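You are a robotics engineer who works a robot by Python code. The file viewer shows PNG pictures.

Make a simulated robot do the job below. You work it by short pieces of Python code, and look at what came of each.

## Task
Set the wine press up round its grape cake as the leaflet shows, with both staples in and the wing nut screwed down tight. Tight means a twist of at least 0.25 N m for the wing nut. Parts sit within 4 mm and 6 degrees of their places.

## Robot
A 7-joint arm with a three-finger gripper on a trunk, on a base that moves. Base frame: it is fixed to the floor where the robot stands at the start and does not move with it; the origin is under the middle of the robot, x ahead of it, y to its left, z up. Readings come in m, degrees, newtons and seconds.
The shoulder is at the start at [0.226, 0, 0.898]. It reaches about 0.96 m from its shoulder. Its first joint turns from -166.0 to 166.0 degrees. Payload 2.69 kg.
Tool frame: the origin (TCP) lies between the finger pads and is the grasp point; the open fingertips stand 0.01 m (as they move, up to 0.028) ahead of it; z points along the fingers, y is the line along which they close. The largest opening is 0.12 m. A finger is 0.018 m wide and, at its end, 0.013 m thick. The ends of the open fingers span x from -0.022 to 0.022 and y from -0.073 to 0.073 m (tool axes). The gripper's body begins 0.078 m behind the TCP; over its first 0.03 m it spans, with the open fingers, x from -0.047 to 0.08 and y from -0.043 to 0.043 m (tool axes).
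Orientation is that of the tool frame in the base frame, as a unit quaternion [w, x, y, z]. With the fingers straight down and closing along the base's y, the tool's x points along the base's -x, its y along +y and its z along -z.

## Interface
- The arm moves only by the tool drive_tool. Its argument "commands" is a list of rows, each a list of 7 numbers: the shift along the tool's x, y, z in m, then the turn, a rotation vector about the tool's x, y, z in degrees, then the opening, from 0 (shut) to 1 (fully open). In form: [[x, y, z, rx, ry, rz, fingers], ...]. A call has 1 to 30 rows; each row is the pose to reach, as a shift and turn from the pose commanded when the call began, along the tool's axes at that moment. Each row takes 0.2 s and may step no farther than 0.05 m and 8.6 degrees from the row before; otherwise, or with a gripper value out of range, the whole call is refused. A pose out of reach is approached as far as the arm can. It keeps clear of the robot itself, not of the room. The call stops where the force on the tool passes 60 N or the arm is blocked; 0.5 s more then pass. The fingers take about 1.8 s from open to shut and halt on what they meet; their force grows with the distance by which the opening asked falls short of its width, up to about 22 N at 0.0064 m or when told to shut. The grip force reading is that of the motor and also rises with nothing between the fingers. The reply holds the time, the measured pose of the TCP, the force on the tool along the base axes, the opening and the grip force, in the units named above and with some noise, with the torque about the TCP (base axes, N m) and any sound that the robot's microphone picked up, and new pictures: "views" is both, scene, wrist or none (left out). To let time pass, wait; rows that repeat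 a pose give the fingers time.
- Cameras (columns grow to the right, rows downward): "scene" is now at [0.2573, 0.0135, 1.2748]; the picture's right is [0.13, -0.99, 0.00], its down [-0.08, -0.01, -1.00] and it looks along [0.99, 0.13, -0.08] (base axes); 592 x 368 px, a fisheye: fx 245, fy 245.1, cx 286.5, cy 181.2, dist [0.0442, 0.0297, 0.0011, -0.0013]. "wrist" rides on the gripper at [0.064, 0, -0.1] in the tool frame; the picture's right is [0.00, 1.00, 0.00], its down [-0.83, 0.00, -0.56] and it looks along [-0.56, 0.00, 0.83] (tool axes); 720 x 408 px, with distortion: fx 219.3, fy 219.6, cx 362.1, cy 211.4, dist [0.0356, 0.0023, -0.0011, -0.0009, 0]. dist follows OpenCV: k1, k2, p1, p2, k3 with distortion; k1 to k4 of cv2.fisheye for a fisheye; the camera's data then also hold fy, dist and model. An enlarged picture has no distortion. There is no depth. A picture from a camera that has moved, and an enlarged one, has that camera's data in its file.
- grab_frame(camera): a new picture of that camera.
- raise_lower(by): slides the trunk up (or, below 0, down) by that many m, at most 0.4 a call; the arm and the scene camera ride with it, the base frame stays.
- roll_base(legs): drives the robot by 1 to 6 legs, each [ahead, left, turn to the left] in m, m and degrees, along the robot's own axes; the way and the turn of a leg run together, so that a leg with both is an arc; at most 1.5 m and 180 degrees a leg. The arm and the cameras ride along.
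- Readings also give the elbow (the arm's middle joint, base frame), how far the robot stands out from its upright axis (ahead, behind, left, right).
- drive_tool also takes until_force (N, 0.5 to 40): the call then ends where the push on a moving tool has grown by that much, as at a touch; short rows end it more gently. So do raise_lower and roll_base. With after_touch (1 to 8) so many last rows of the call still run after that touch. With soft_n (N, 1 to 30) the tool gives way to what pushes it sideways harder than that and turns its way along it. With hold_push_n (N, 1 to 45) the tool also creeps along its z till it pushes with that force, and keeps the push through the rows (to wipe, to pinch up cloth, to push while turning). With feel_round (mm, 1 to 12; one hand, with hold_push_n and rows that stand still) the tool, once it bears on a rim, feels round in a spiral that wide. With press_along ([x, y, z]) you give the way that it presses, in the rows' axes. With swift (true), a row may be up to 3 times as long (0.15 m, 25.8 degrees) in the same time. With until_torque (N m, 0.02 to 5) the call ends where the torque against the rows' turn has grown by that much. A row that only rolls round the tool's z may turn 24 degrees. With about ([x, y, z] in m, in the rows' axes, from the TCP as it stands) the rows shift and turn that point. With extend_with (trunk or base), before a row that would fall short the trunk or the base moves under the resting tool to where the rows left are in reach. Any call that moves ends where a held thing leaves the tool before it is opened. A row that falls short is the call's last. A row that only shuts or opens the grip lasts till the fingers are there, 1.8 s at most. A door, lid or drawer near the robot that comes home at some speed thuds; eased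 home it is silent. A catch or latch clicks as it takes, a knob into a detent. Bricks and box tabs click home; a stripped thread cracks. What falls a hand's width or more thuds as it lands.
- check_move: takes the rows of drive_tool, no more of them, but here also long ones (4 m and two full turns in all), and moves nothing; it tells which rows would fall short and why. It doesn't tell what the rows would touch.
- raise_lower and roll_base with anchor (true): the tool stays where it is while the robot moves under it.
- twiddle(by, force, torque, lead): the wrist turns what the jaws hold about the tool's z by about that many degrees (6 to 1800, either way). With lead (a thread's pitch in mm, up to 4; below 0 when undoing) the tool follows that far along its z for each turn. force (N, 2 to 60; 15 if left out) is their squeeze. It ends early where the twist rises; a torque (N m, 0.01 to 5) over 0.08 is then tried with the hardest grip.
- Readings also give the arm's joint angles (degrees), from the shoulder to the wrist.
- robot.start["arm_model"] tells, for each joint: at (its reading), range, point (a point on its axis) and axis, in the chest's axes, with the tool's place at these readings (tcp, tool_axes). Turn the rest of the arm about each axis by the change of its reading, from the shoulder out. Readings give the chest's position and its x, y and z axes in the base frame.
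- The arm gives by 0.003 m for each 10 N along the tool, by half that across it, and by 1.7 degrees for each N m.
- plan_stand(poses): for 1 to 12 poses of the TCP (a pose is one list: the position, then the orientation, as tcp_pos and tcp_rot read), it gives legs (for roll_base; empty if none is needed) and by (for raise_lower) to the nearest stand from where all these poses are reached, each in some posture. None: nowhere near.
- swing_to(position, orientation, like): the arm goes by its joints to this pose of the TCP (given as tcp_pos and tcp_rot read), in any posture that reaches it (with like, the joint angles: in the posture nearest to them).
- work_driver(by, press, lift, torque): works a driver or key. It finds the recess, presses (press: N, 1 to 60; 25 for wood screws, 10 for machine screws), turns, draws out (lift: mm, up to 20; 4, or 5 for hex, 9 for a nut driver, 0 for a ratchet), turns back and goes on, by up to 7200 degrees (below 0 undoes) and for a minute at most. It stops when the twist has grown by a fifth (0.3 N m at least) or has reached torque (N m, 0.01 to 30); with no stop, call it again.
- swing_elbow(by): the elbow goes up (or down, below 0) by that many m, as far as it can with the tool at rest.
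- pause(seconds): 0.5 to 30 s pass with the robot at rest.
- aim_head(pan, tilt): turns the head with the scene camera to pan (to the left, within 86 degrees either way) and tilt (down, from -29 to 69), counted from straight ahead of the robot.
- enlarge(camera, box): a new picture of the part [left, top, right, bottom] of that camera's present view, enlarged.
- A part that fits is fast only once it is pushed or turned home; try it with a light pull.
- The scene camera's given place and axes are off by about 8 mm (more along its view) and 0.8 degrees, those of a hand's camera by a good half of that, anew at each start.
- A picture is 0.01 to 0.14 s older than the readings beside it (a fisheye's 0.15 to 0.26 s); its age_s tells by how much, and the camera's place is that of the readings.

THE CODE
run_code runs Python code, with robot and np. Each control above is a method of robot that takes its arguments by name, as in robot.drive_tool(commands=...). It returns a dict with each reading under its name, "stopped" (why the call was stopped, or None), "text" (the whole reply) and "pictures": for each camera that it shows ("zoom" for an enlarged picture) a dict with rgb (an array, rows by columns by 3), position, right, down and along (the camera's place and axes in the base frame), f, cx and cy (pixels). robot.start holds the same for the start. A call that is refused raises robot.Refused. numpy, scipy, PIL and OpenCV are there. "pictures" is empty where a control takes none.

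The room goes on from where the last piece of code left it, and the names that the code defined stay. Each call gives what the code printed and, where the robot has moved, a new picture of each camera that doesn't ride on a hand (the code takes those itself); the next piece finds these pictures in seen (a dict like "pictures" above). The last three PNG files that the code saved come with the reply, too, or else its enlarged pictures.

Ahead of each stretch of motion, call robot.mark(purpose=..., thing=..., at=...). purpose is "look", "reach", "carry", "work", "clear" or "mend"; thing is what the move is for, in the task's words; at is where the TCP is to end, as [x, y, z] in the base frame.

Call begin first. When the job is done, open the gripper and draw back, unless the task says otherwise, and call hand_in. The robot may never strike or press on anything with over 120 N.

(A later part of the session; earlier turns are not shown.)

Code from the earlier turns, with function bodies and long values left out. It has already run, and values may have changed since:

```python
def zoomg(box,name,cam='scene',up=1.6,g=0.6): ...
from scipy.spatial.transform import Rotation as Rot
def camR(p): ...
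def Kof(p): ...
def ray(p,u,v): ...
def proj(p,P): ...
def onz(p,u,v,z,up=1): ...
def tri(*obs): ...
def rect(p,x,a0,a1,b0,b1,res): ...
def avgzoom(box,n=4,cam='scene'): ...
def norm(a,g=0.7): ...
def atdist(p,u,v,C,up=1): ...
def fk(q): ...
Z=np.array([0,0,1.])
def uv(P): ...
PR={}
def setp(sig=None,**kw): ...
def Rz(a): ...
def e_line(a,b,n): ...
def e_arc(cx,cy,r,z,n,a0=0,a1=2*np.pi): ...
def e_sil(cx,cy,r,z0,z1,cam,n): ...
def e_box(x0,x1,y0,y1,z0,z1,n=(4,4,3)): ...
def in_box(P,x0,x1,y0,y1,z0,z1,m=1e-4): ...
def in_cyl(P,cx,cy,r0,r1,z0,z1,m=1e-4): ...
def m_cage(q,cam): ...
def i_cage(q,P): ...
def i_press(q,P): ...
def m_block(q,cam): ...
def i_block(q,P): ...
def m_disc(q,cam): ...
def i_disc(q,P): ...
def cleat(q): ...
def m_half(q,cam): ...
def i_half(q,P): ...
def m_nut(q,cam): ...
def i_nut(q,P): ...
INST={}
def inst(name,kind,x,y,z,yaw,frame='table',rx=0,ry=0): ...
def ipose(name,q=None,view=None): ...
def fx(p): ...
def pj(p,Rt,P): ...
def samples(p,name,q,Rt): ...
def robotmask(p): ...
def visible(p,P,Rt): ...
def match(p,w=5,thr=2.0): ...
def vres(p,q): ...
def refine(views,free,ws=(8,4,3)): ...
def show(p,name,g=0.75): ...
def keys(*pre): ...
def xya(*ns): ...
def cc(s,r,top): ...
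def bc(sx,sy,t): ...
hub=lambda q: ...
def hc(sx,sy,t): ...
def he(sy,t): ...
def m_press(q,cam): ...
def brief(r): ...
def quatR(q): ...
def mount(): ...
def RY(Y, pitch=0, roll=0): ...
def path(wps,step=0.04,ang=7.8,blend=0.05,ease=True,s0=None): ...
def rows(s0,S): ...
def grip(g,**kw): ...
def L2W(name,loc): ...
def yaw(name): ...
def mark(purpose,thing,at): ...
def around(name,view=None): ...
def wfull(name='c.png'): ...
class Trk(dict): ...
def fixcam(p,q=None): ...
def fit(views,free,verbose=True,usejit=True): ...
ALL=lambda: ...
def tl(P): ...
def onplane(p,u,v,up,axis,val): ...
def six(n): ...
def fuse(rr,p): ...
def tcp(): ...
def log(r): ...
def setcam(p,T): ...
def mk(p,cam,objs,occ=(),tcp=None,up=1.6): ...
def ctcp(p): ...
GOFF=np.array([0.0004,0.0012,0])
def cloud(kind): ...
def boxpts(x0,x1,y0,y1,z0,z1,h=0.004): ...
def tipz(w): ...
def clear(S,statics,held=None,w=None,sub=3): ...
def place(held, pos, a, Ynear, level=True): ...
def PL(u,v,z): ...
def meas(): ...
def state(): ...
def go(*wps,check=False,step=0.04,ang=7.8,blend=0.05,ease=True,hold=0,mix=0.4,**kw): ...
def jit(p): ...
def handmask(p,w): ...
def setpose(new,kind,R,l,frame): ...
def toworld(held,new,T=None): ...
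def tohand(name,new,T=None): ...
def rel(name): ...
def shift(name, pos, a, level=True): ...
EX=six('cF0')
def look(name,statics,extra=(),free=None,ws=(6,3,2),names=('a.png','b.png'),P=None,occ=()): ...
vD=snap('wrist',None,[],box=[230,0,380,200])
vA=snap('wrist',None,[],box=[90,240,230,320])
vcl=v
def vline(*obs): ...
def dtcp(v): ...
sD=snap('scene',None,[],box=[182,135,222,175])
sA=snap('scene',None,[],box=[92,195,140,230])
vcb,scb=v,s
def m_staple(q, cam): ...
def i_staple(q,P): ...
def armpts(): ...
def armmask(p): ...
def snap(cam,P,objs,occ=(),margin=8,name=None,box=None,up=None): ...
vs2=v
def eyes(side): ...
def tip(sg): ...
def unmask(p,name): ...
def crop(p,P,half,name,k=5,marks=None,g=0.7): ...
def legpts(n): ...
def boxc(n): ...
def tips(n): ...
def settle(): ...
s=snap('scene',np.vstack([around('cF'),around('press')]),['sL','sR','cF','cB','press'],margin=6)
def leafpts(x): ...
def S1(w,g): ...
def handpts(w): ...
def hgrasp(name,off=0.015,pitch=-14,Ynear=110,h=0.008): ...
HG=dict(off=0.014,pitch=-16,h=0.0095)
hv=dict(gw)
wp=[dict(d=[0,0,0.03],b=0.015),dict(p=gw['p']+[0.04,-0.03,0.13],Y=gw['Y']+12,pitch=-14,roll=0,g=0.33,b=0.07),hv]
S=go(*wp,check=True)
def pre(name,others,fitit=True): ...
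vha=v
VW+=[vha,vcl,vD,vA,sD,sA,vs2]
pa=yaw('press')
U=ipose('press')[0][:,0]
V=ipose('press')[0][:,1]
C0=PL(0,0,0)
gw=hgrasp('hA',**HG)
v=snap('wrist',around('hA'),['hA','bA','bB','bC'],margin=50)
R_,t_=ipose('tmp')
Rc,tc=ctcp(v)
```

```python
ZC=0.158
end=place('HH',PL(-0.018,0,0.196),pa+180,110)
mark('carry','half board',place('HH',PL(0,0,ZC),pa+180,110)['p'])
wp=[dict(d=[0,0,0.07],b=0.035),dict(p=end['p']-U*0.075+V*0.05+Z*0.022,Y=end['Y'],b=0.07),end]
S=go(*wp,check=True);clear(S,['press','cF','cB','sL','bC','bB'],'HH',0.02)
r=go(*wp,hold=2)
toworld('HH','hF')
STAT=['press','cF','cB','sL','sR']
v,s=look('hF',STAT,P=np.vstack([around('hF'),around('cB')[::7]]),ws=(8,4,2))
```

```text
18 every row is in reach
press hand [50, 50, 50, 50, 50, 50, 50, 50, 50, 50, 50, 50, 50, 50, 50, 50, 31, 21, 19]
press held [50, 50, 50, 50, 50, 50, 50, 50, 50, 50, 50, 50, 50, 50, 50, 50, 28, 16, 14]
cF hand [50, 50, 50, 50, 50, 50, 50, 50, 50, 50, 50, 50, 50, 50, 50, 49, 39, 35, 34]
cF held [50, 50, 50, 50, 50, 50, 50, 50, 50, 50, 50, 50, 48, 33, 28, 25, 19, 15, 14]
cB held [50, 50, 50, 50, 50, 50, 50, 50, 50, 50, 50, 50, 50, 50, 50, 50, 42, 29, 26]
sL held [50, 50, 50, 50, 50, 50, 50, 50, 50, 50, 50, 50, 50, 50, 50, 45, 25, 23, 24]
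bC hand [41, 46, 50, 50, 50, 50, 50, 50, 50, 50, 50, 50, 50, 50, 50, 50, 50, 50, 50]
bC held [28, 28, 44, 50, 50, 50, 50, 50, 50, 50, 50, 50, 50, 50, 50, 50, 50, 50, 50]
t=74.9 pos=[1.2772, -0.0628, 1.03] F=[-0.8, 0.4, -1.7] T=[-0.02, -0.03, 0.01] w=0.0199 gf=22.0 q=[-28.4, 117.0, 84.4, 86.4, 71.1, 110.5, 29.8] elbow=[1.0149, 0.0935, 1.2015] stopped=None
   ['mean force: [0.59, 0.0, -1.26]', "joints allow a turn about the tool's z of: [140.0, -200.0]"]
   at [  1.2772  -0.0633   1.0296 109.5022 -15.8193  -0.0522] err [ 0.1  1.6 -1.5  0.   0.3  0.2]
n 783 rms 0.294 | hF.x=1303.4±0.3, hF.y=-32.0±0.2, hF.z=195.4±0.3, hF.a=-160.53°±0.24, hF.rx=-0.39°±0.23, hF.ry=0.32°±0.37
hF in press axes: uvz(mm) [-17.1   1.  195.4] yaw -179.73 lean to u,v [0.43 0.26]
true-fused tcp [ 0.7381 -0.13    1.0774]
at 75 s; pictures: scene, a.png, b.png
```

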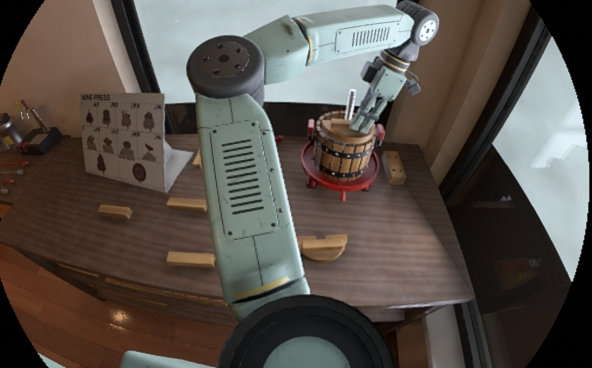

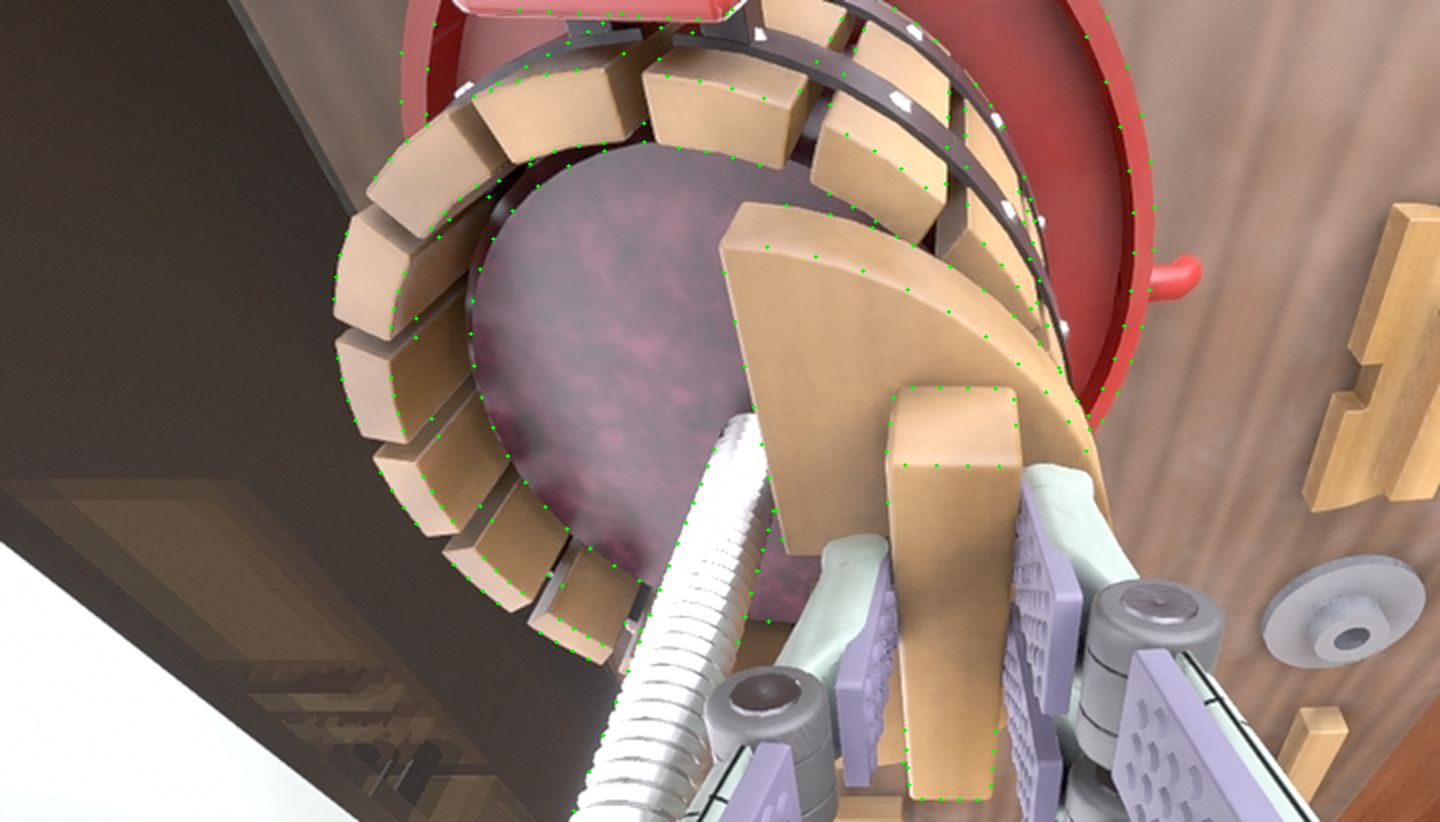

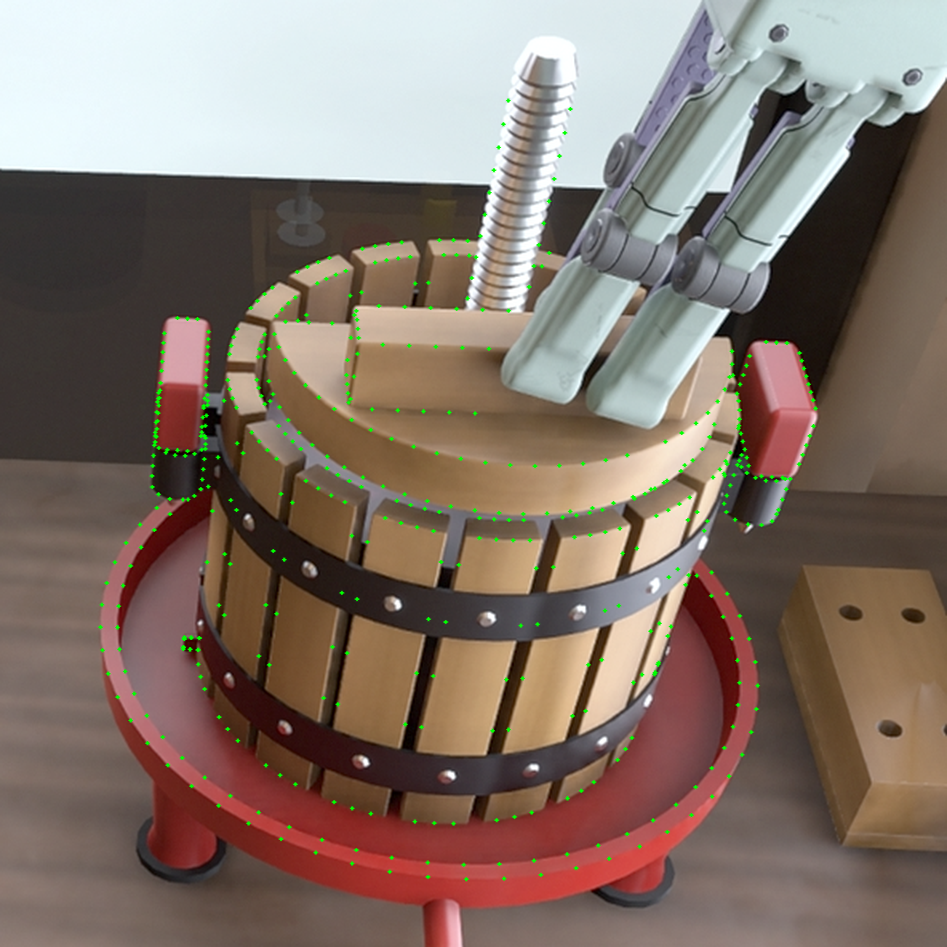

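```python
tohand('hF','HH',ctcp(v))
w1=shift('hF',PL(-0.0008,0,0.192),pa+180.2);w1['b']=0.004
w2=shift('hF',PL(-0.0008,0,ZC+0.004),pa+180.2)
r=go(w1,w2,step=0.006,hold=2,until_force=5)
toworld('HH','hF')
v,s=look('hF',STAT,P=np.vstack([around('hF'),around('cB')[::7]]))
```

```text
t=77.5 pos=[1.2923, -0.0585, 0.9991] F=[-0.4, 0.0, -1.2] T=[-0.04, -0.01, 0.03] w=0.0199 gf=22.0 q=[-27.4, 114.6, 87.2, 86.1, 74.2, 108.1, 30.3] elbow=[1.0248, 0.0955, 1.183] stopped=None
   ['mean force: [0.05, -0.35, -0.99]', "joints allow a turn about the tool's z of: [140.0, -200.0]"]
   at [  1.2923  -0.0578   0.9987 109.5903 -16.253   -0.5654] err [-0.2  2.3  1.9  0.1 -0.   0. ]
n 760 rms 0.284 | hF.x=1318.8±0.3, hF.y=-25.7±0.3, hF.z=164.6±0.4, hF.a=-160.65°±0.26, hF.rx=0.31°±0.29, hF.ry=-0.66°±0.47
hF in press axes: uvz(mm) [ -0.6   1.8 164.6] yaw -179.85 lean to u,v [-0.73 -0.08]
true-fused tcp [0.4314 0.1683 0.6623]
at 78 s; pictures: scene, a.png, b.png
```

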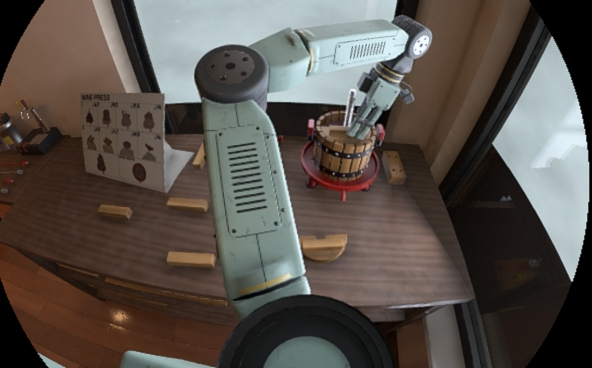

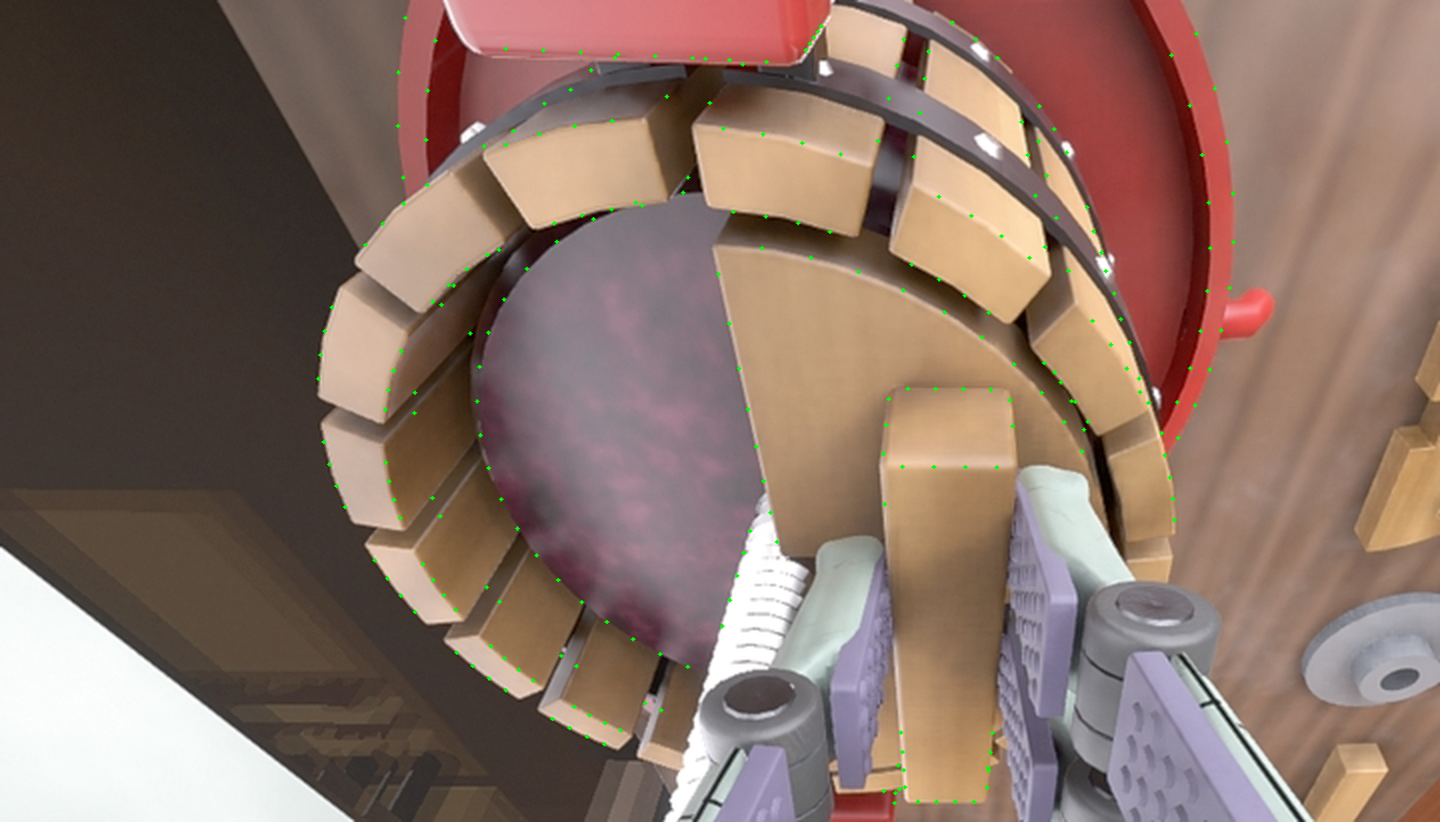

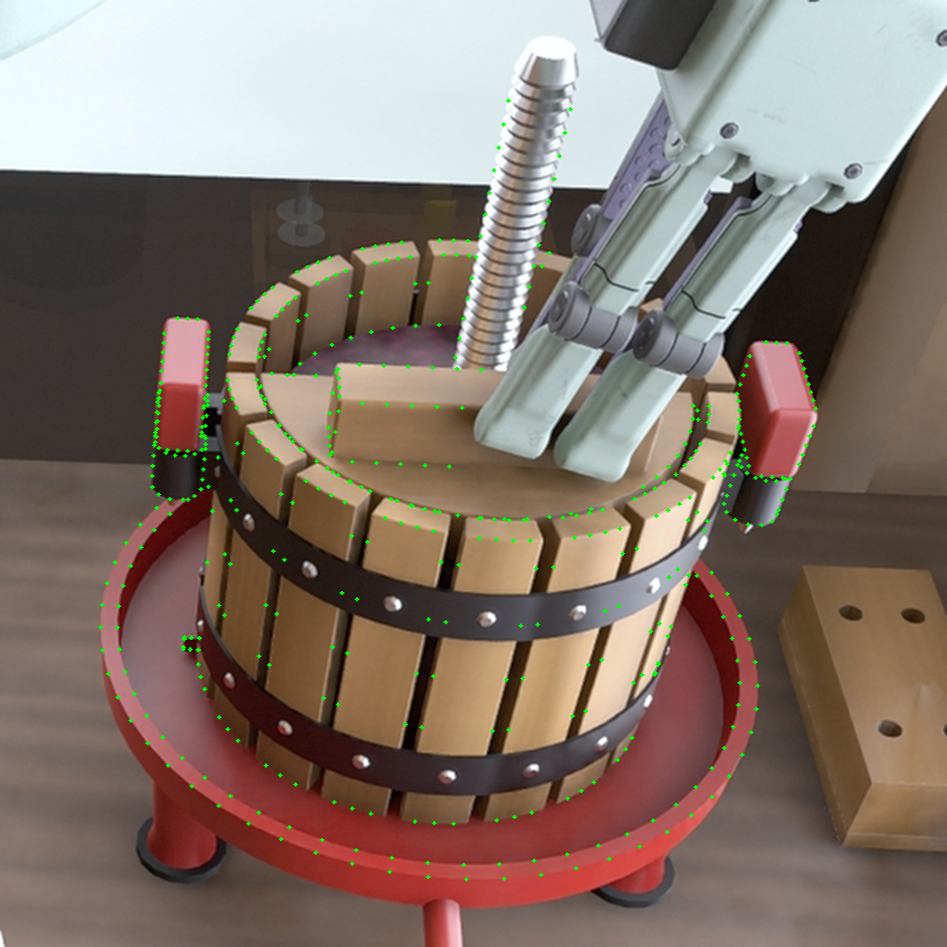

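```python
tohand('hF','HH',ctcp(v))
r=go(dict(d=-V*0.0012-Z*0.0025,b=0.001),dict(d=-Z*0.005),step=0.002,ease=False,hold=2,until_force=4)
toworld('HH','hF')
v,s=look('hF',STAT,P=np.vstack([around('hF'),around('cB')[::7]]))
```

```text
t=79.1 pos=[1.295, -0.0598, 0.994] F=[0.7, -0.3, 1.1] T=[-0.07, 0.01, 0.04] w=0.0199 gf=21.7 q=[-27.0, 114.1, 87.7, 86.1, 74.5, 107.7, 30.1] elbow=[1.0263, 0.0933, 1.1814] stopped=stopped in row 5: the force on the tool changed by as much as was asked; the commanded pose now lies on the row's line, as far along as the tool got
   ["joints allow a turn about the tool's z of: [140.0, -200.0]", "stopped in row 5: the force on the tool changed by as much as was asked; the commanded pose now lies on the row's line, as far along as the tool got"]
   at [  1.2944  -0.0598   0.9926 109.5767 -16.25    -0.4972] err [ 1.6  0.6  2.6  0.  -0.   0.1]
n 730 rms 0.268 | hF.x=1320.6±0.3, hF.y=-27.6±0.3, hF.z=158.7±0.4, hF.a=-160.55°±0.27, hF.rx=0.14°±0.33, hF.ry=0.03°±0.53
hF in press axes: uvz(mm) [  0.5  -0.6 158.7] yaw -179.75 lean to u,v [-0.02 -0.14]
true-fused tcp [0.5158 0.2181 0.9621]
at 79 s; pictures: scene, a.png, b.png
```

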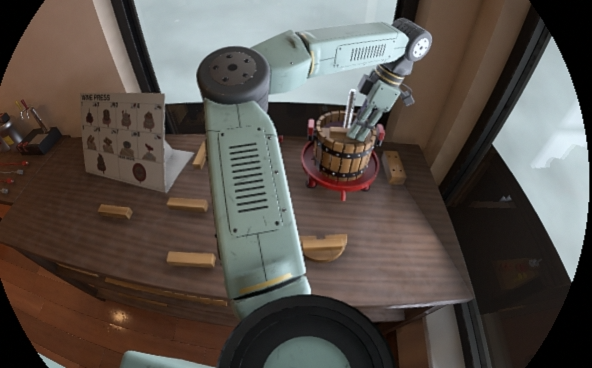

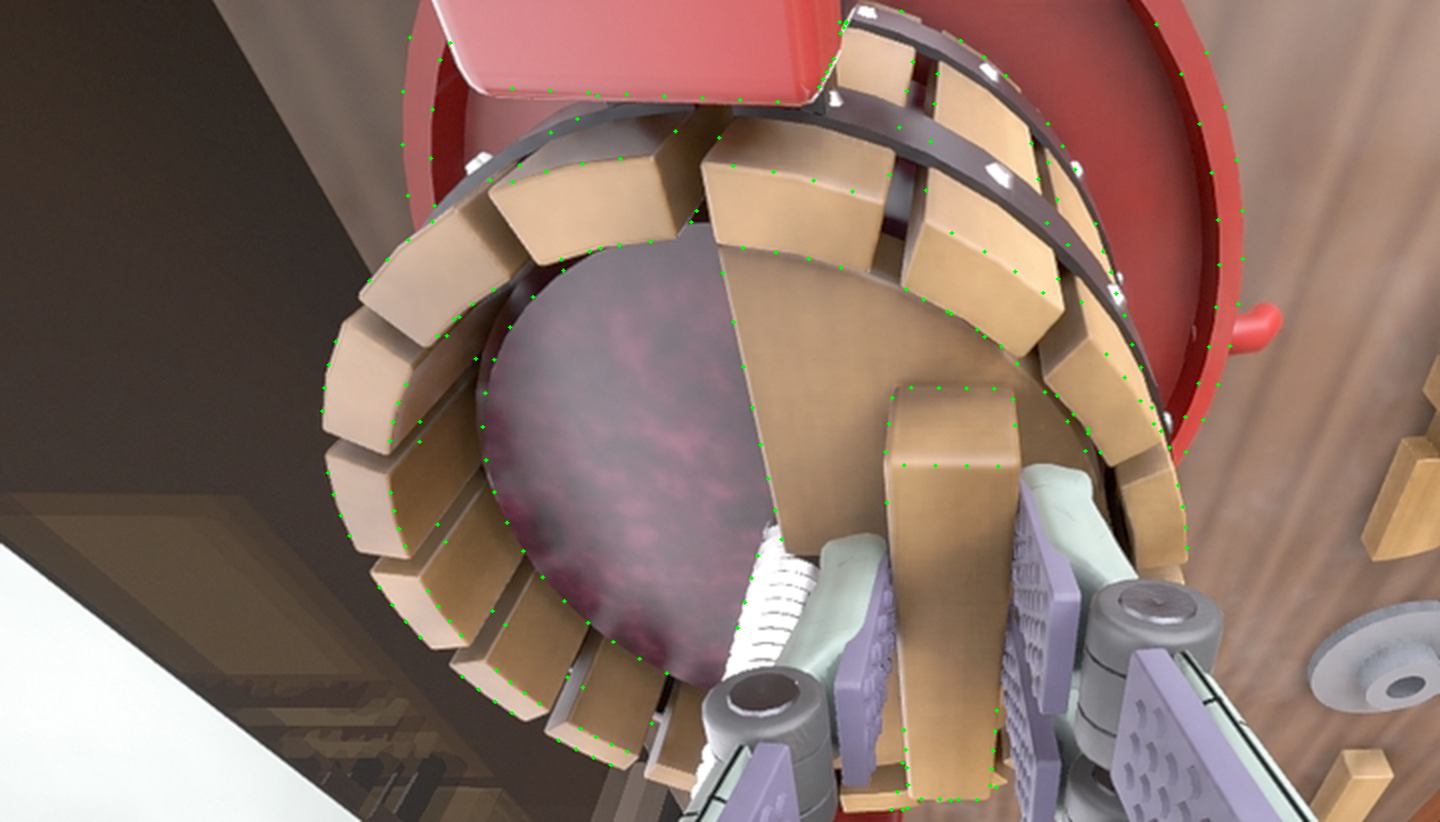

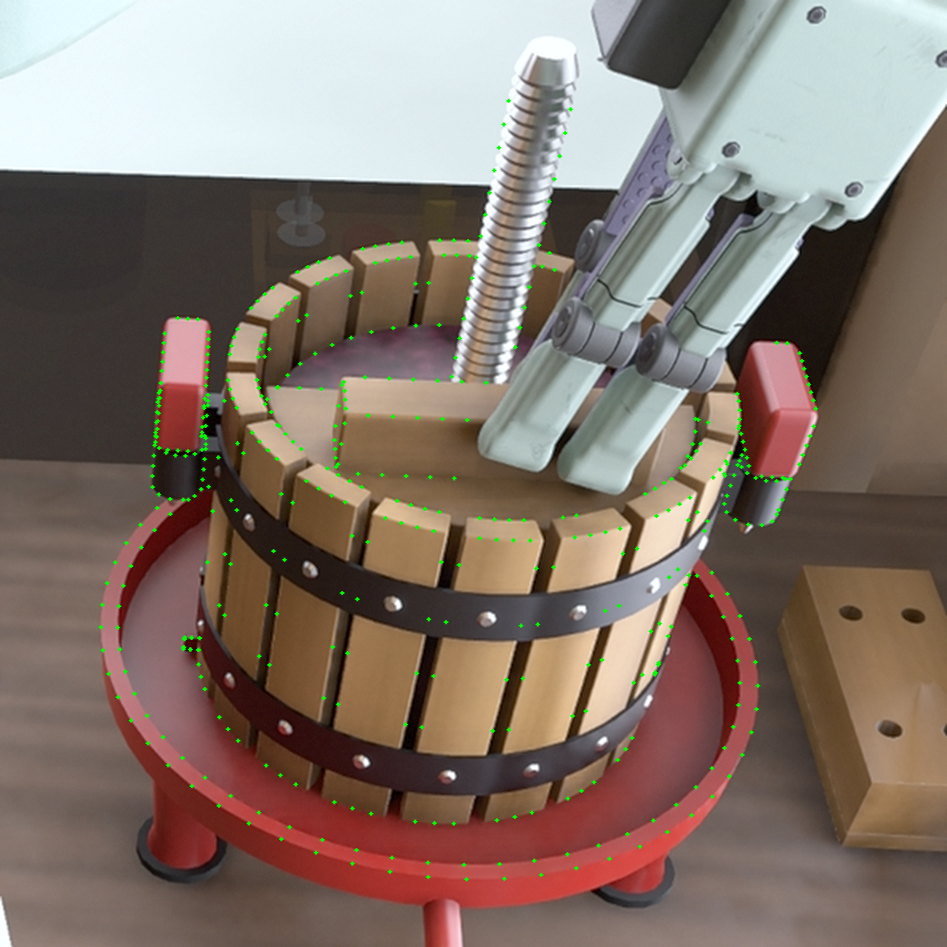

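```python
ZC=0.1585
mark('clear','half board',state()[:3]+Z*0.03)
r=grip(0.205)
gw=hgrasp('hB',**HG);hv=dict(gw);hv['p']=gw['p']+Z*0.03;hv['g']=0.33
r=go(dict(d=Z*0.022),step=0.011,ease=False)
wp=[dict(d=Z*0.02-U*0.015-V*0.004,b=0.015),dict(p=gw['p']+U*0.06+Z*0.17,Y=gw['Y'],pitch=-16,roll=0,g=0.33,b=0.08),hv]
S=go(*wp,check=True);clear(S,['press','cF','hF','hB'])
mark('reach','second half board',gw['p'])
r=go(*wp,hold=1)
v=pre('hB',['disc','bB','bC'])
s=snap('scene',np.vstack([around('cF'),around('press')]),['hF']+STAT,margin=6)
setp(**{'hF.rx':0,'hF.ry':0,'hF.z':ZC});refine([s],xya('hF'),ws=(4,2));rel('hF');show(s,'b.png')
```

```text
t=79.6 pos=[1.295, -0.0597, 0.9939] F=[-1.2, 0.3, 0.6] T=[0.0, 0.0, -0.01] w=0.0247 gf=0.1 q=[-27.0, 114.1, 87.7, 86.1, 74.5, 107.7, 30.1] elbow=[1.0263, 0.0933, 1.1814] stopped=None
   ['mean force: [0.02, -0.07, 0.04]', "joints allow a turn about the tool's z of: [140.0, -200.0]"]
t=80.6 pos=[1.2942, -0.0596, 1.0161] F=[-0.4, 0.5, 0.1] T=[-0.04, -0.02, 0.03] w=0.0247 gf=0.0 q=[-26.7, 115.7, 86.6, 84.0, 73.5, 109.4, 31.5] elbow=[1.0236, 0.0898, 1.1892] stopped=None
   ["joints allow a turn about the tool's z of: [140.0, -200.0]"]
   at [  1.2945  -0.0587   1.0153 109.5508 -16.202   -0.5154] err [ 0.1  1.   0.7 -0.   0.  -0. ]
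10 every row is in reach
press hand [4, 15, 41, 50, 50, 50, 50, 50, 50, 50, 50]
cF hand [18, 32, 30, 30, 48, 50, 50, 50, 50, 50, 50]
hF hand [5, 21, 24, 42, 50, 50, 50, 50, 50, 50, 50]
hB hand [50, 50, 50, 50, 50, 50, 50, 50, 30, 17, 15]
t=83.1 pos=[1.0634, -0.0843, 0.866] F=[0.3, -0.3, -0.3] T=[0.01, 0.0, -0.02] w=0.04 gf=0.1 q=[-48.2, 111.0, 86.5, 137.7, 71.6, 92.7, -5.1] elbow=[0.9382, 0.1753, 1.1659] stopped=None
   ["joints allow a turn about the tool's z of: [180.0, -170.0]"]
   at [  1.0628  -0.0836   0.8655 115.4426 -15.883    0.0025] err [-0.2 -0.3  1.  -0.2  0.1  0. ]
n 162 rms 0.289 | 
true-fused tcp [0.7434 0.5179 1.2169] [ 0.0877  0.0428 -0.0311]
n 23 rms 0.249 | hF.x=1320.3±50.0, hF.y=-27.9±50.0, hF.a=-160.65°±28.65
hF in press axes: uvz(mm) [  0.2  -0.7 158.5] yaw -179.85 lean to u,v [0. 0.]
at 83 s; pictures: scene, a.png, b.png
```

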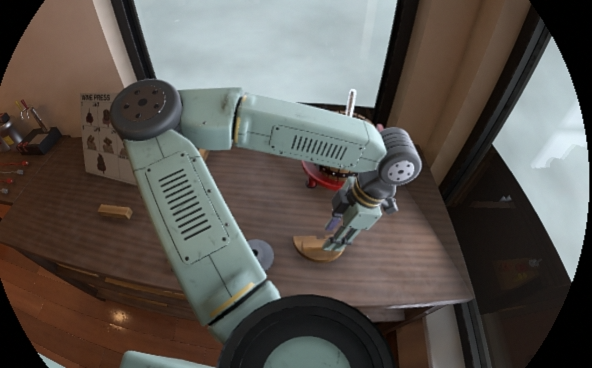

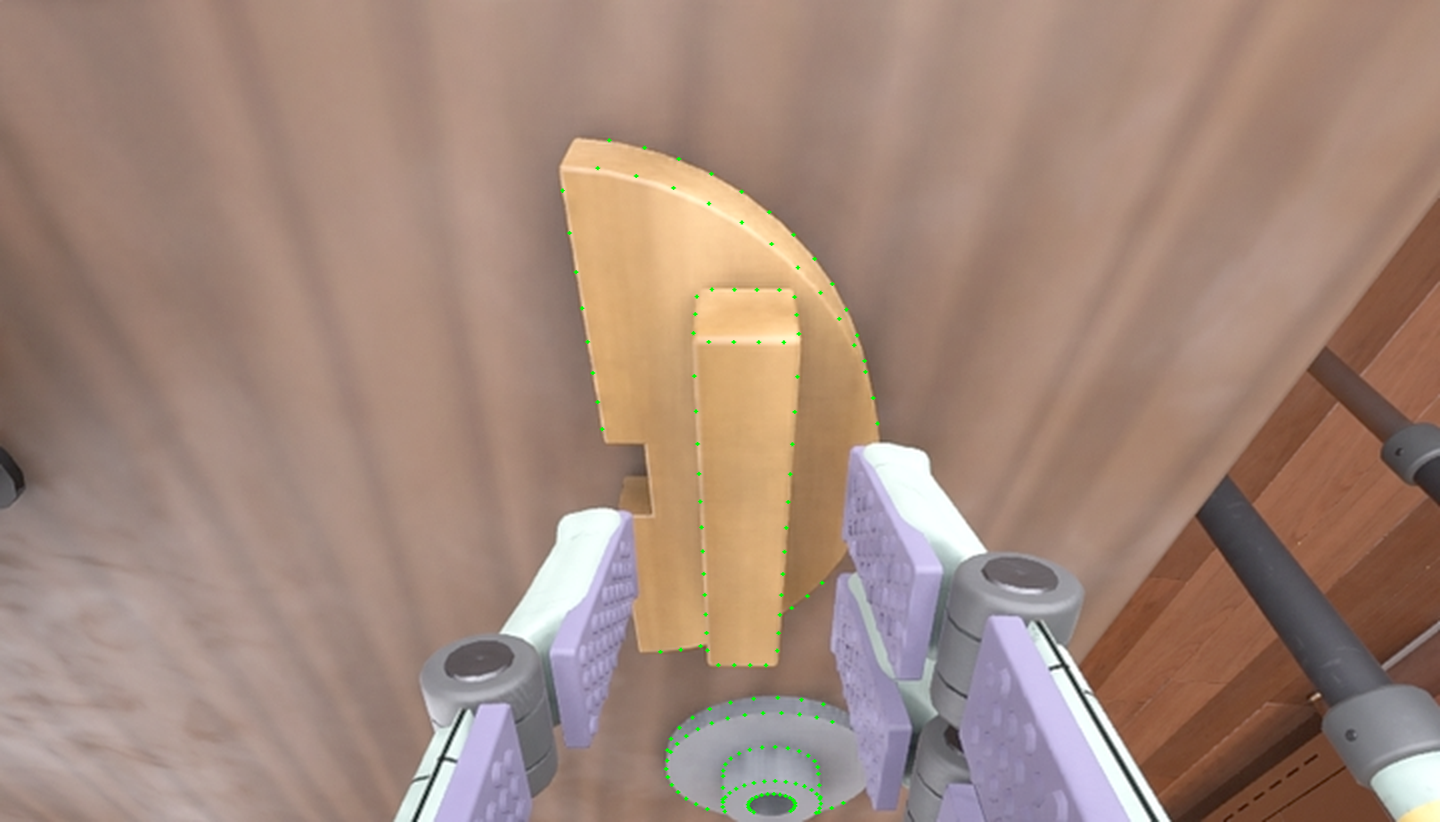

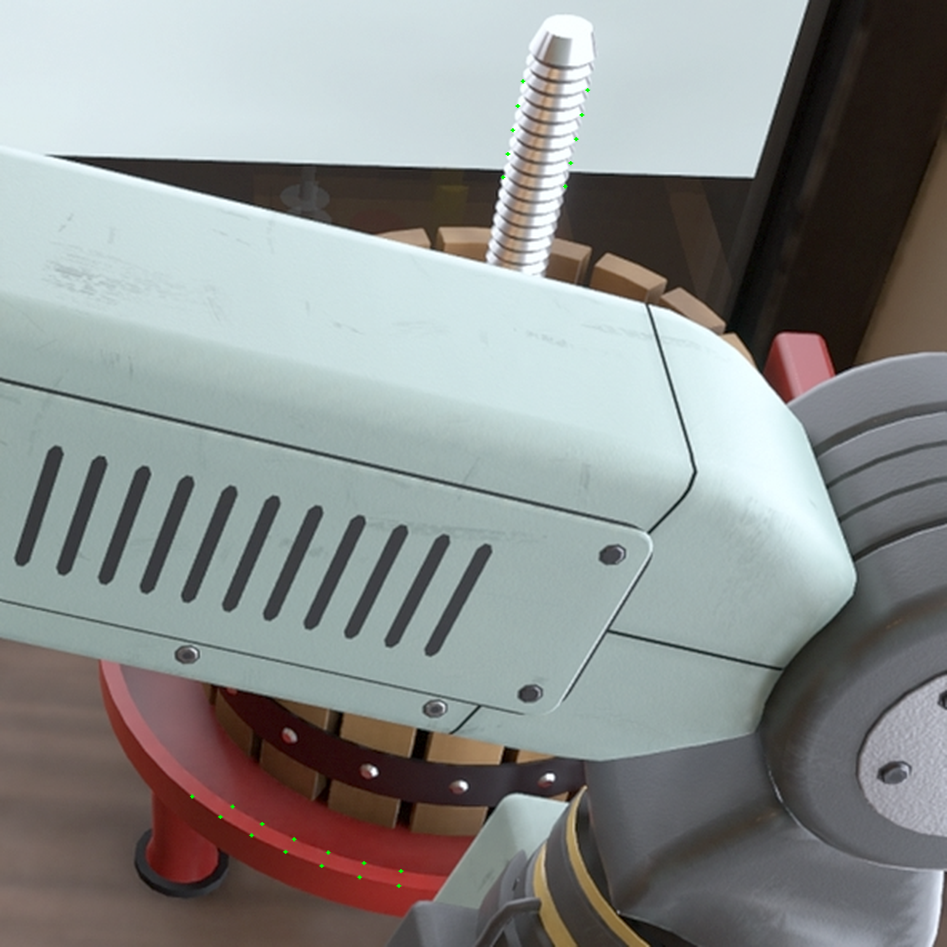

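```python
gw=hgrasp('hB',**HG);gw['p']=gw['p']-dtcp(v)-Z*0.0003;gw['g']=0.28
r=go(gw,step=0.013)
r=grip(0)
def inhand(name,held,others):
    setpose('tmp',INST[name][0],*ipose(name),'table');v=snap('wrist',around(name),['tmp']+list(others),margin=50)
    refine([v],xya('tmp') if others else [],ws=(10,5,2));print(dtcp(v)*1e3);tohand('tmp',held,ctcp(v));show(v,'a.png')
    R_,t_=ipose('tmp');Rc,tc=ctcp(v);print('tip centre in part axes',(tc+Rc@(GOFF+[0,0,0.0272])-t_)@R_*1e3);return v
v=inhand('hB','HH',['disc'])
end=place('HH',PL(0.017,0,0.203),pa,290)
wp=[dict(d=[0,0,0.09],Y=125,b=0.05),dict(place('HH',PL(-0.15,0.0,0.21),pa+228,160),b=0.06),dict(place('HH',PL(-0.012,-0.052,0.217),pa+280,210),b=0.04),dict(place('HH',PL(0.03,-0.018,0.214),pa+335,265),b=0.03),end]
S=go(*wp,check=True);clear(S,STAT+['hF'],'HH',0.02,sub=2)
```

```text
t=84.6 pos=[1.0641, -0.083, 0.8325] F=[0.8, 0.2, -0.5] T=[0.01, 0.0, 0.0] w=0.0347 gf=0.1 q=[-46.5, 109.0, 92.3, 138.5, 76.8, 90.1, -6.9] elbow=[0.9493, 0.1765, 1.1472] stopped=None
   ["joints allow a turn about the tool's z of: [180.0, -170.0]"]
   at [  1.063   -0.0837   0.832  115.4104 -15.8173  -0.0182] err [ 0.8 -0.  -1.  -0.2  0.2 -0. ]
t=85.5 pos=[1.064, -0.0829, 0.8323] F=[-0.5, 0.5, 0.2] T=[0.03, 0.06, 0.01] w=0.0202 gf=22.0 q=[-46.2, 109.1, 92.5, 138.3, 76.7, 90.3, -7.2] elbow=[0.9497, 0.1747, 1.1526] stopped=None
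   ['mean force: [-0.12, -0.05, 0.28]', "joints allow a turn about the tool's z of: [180.0, -170.0]"]
n 134 rms 0.211 | tmp.x=1084.4±0.5, tmp.y=-48.3±0.7, tmp.a=-154.31°±0.29
[-0.1357  0.6043  0.5326]
tip centre in part axes [35.7969 14.2174 24.1624]
25 every row is in reach
press hand [50, 50, 50, 50, 50, 50, 50, 50, 50, 50, 46, 36, 35, 35, 33, 30, 27, 25, 24, 25, 26, 25, 22, 19, 18, 18]
press held [50, 50, 50, 50, 50, 50, 50, 50, 50, 47, 36, 32, 32, 32, 30, 28, 24, 22, 21, 21, 22, 21, 17, 14, 14, 13]
cF held [50, 50, 50, 50, 50, 50, 40, 27, 27, 30, 31, 32, 33, 34, 34, 34, 34, 34, 33, 32, 31, 30, 29, 29, 30, 31]
cB hand [50, 50, 50, 50, 50, 50, 50, 50, 50, 50, 50, 50, 50, 50, 50, 50, 50, 50, 50, 50, 48, 46, 43, 41, 39, 39]
cB held [50, 50, 50, 50, 50, 50, 50, 50, 50, 50, 41, 33, 33, 34, 34, 34, 34, 34, 33, 32, 31, 29, 26, 23, 22, 21]
sL held [50, 50, 50, 50, 50, 50, 50, 50, 50, 50, 50, 50, 50, 50, 50, 50, 50, 50, 50, 50, 50, 50, 43, 34, 30, 29]
sR hand [50, 50, 50, 50, 50, 50, 50, 50, 50, 50, 50, 47, 47, 47, 48, 50, 50, 50, 50, 50, 50, 50, 50, 50, 50, 50]
sR held [50, 50, 50, 50, 50, 50, 50, 50, 50, 48, 35, 29, 29, 30, 30, 30, 30, 29, 29, 28, 27, 26, 25, 25, 27, 27]
hF hand [50, 50, 50, 50, 50, 50, 50, 50, 50, 50, 41, 39, 40, 45, 49, 50, 50, 50, 50, 50, 50, 50, 50, 50, 50, 50]
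hF held [50, 50, 50, 50, 50, 50, 50, 41, 23, 16, 17, 18, 19, 20, 20, 20, 21, 21, 24, 28, 34, 38, 37, 35, 35, 36]
at 86 s; pictures: scene, a.png
```

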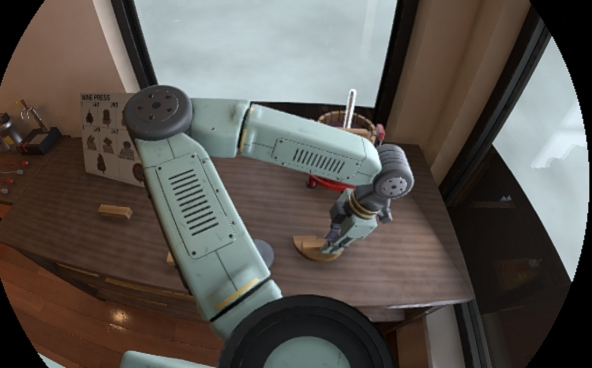

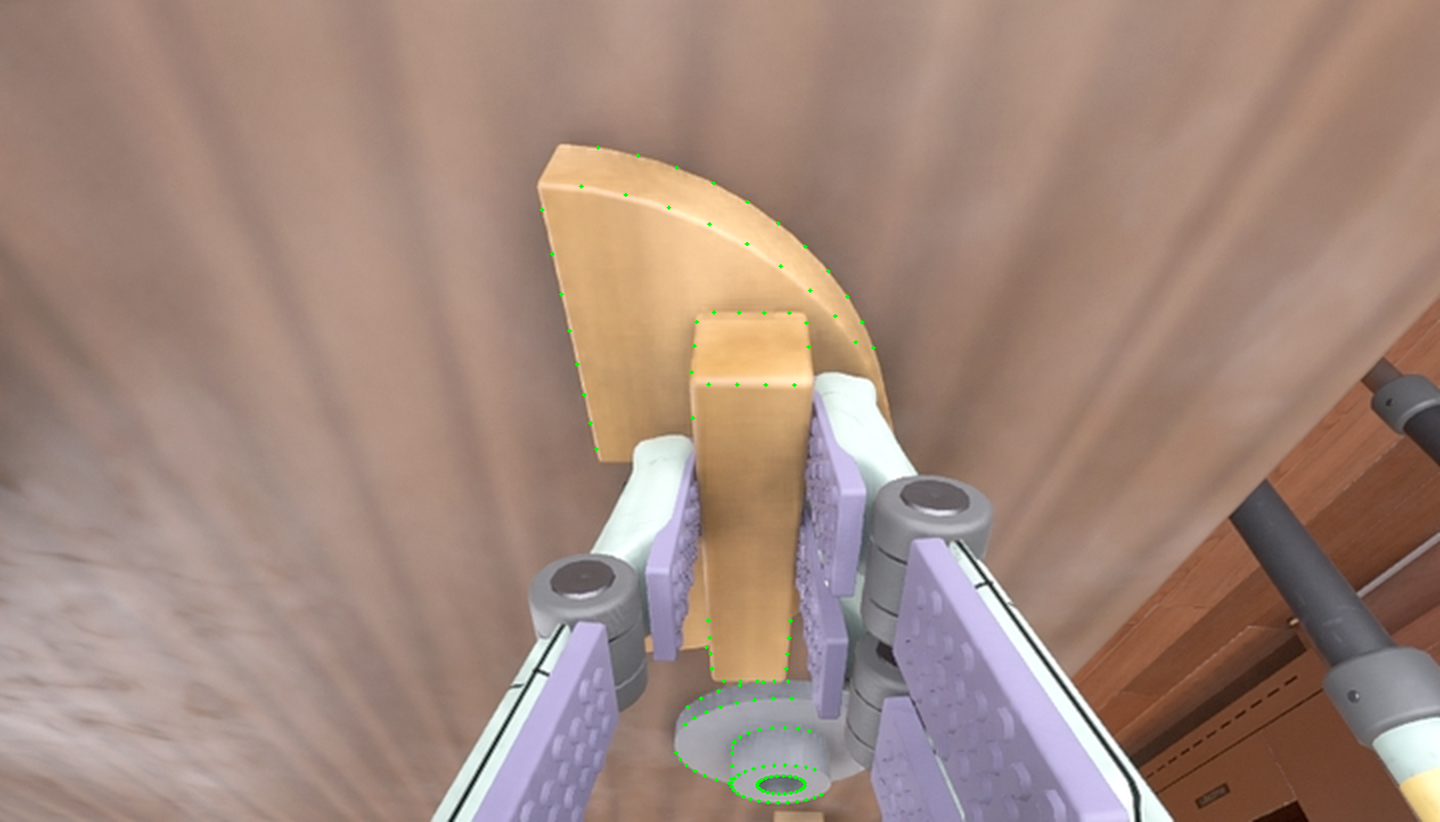

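```python
wp=[dict(d=[0,0,0.1],Y=125,b=0.05),dict(place('HH',PL(-0.15,0.0,0.218),pa+228,160),b=0.06),dict(place('HH',PL(-0.012,-0.054,0.22),pa+280,210),b=0.04),dict(place('HH',PL(0.032,-0.018,0.215),pa+335,265),b=0.03),end]
mark('carry','second half board',place('HH',PL(0,0,ZC),pa,290)['p'])
r=go(*wp,hold=2)
toworld('HH','hK')
v,s=look('hK',STAT+['hF'],P=np.vstack([around('hK'),around('cF')[::7]]),ws=(8,4,2),free=six('hK')+xya('hF'));rel('hF')
```

```text
t=91.2 pos=[1.362, 0.0088, 1.0334] F=[0.0, 0.9, -1.6] T=[0.03, 0.04, 0.01] w=0.0202 gf=21.9 q=[-35.6, 112.8, 86.5, 66.7, 57.0, 92.6, -126.6] elbow=[0.9945, 0.1306, 1.1771] stopped=None
   ['mean force: [0.23, -0.07, -1.16]', "joints allow a turn about the tool's z of: [300.0, -50.0]"]
   at [  1.3622   0.0084   1.0345 289.4252 -15.9563  -0.2171] err [ 0.6 -1.5 -0.7  0.2  0.3 -0.2]
n 927 rms 0.319 | hK.x=1335.8±0.3, hK.y=-24.4±0.2, hK.z=202.3±0.3, hK.a=19.54°±0.29, hK.rx=0.08°±0.29, hK.ry=0.34°±0.47, hF.x=1320.4±0.1, hF.y=-27.9±0.2, hF.a=-160.73°±0.19
hK in press axes: uvz(mm) [ 15.9  -2.5 202.3] yaw 0.34 lean to u,v [ 0.29 -0.19]
true-fused tcp [-0.625  -1.1975  0.4249]
hF in press axes: uvz(mm) [  0.3  -0.8 158.5] yaw -179.92 lean to u,v [0. 0.]
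at 91 s; pictures: scene, a.png, b.png
```

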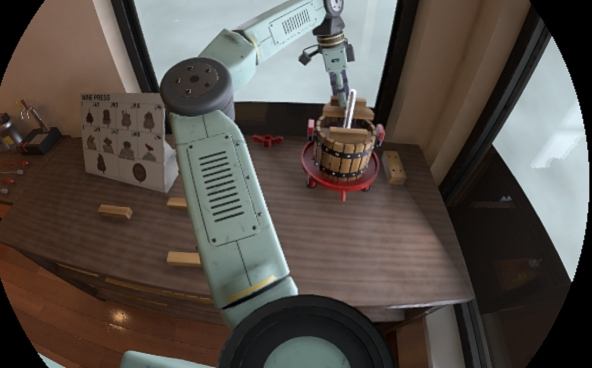

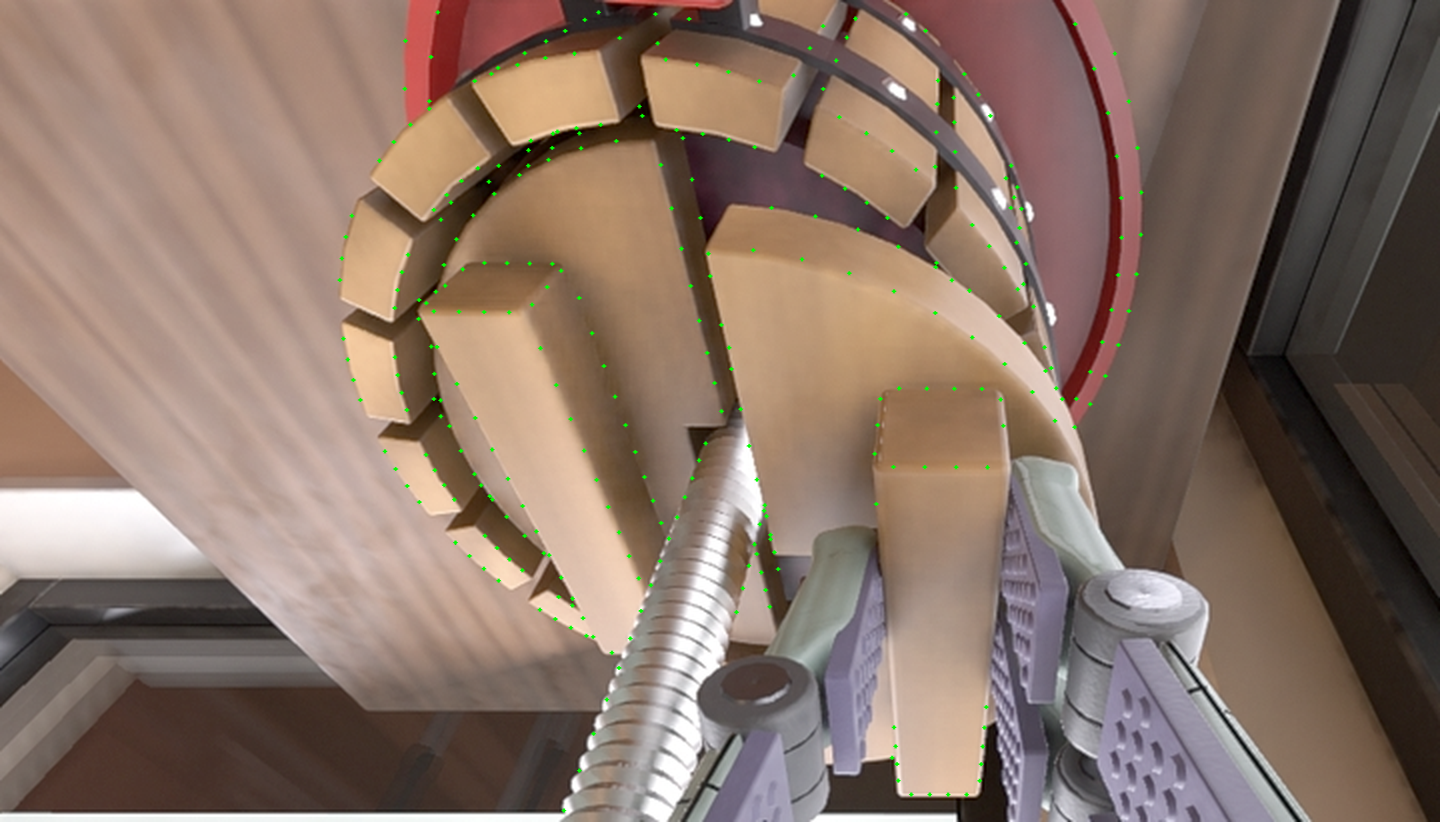

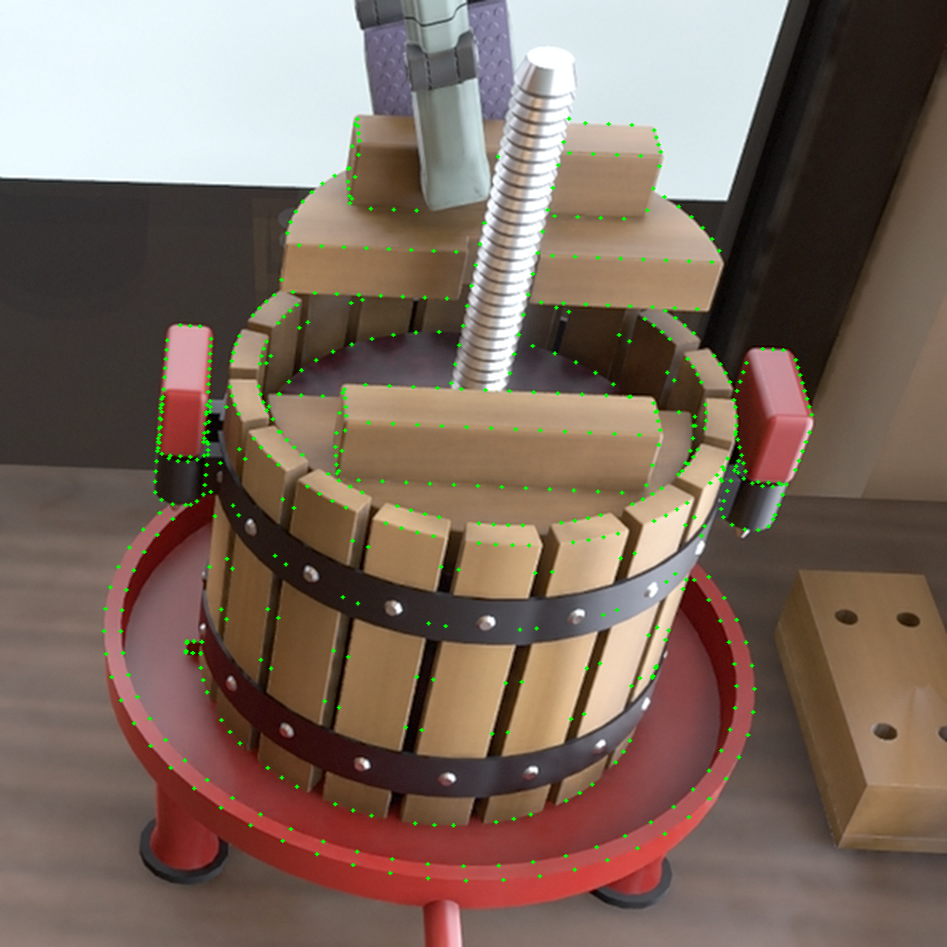

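```python
tohand('hK','HH',ctcp(v))
w1=shift('hK',PL(0.010,-0.0003,0.196),pa+0.1);w1['b']=0.004
w2=shift('hK',PL(0.0003,-0.0003,0.187),pa+0.1)
r=go(w1,w2,step=0.007,hold=2)
toworld('HH','hK')
v,s=look('hK',STAT+['hF'],P=np.vstack([around('hK'),around('cF')[::7]]),names=None)
show(v,'a.png')
```

```text
t=92.8 pos=[1.3465, 0.0072, 1.0204] F=[-0.3, 0.7, -1.2] T=[0.03, -0.02, -0.01] w=0.0202 gf=21.6 q=[-39.7, 112.2, 85.8, 73.7, 56.9, 89.5, -128.5] elbow=[0.9783, 0.1484, 1.1722] stopped=None
   ['mean force: [0.08, -0.34, -1.24]', "joints allow a turn about the tool's z of: [300.0, -50.0]"]
   at [  1.3463   0.0069   1.0206 289.1763 -16.3087   0.3569] err [0.  0.6 0.8 0.2 0.  0.1]
n 878 rms 0.327 | hK.x=1320.2±0.3, hK.y=-25.7±0.2, hK.z=188.3±0.3, hK.a=19.36°±0.29, hK.rx=0.07°±0.28, hK.ry=-0.48°±0.47
hK in press axes: uvz(mm) [  0.8   1.4 188.3] yaw 0.16 lean to u,v [-0.47  0.09]
true-fused tcp [-0.8778 -0.8109  0.651 ]
at 93 s; pictures: scene, a.png
```

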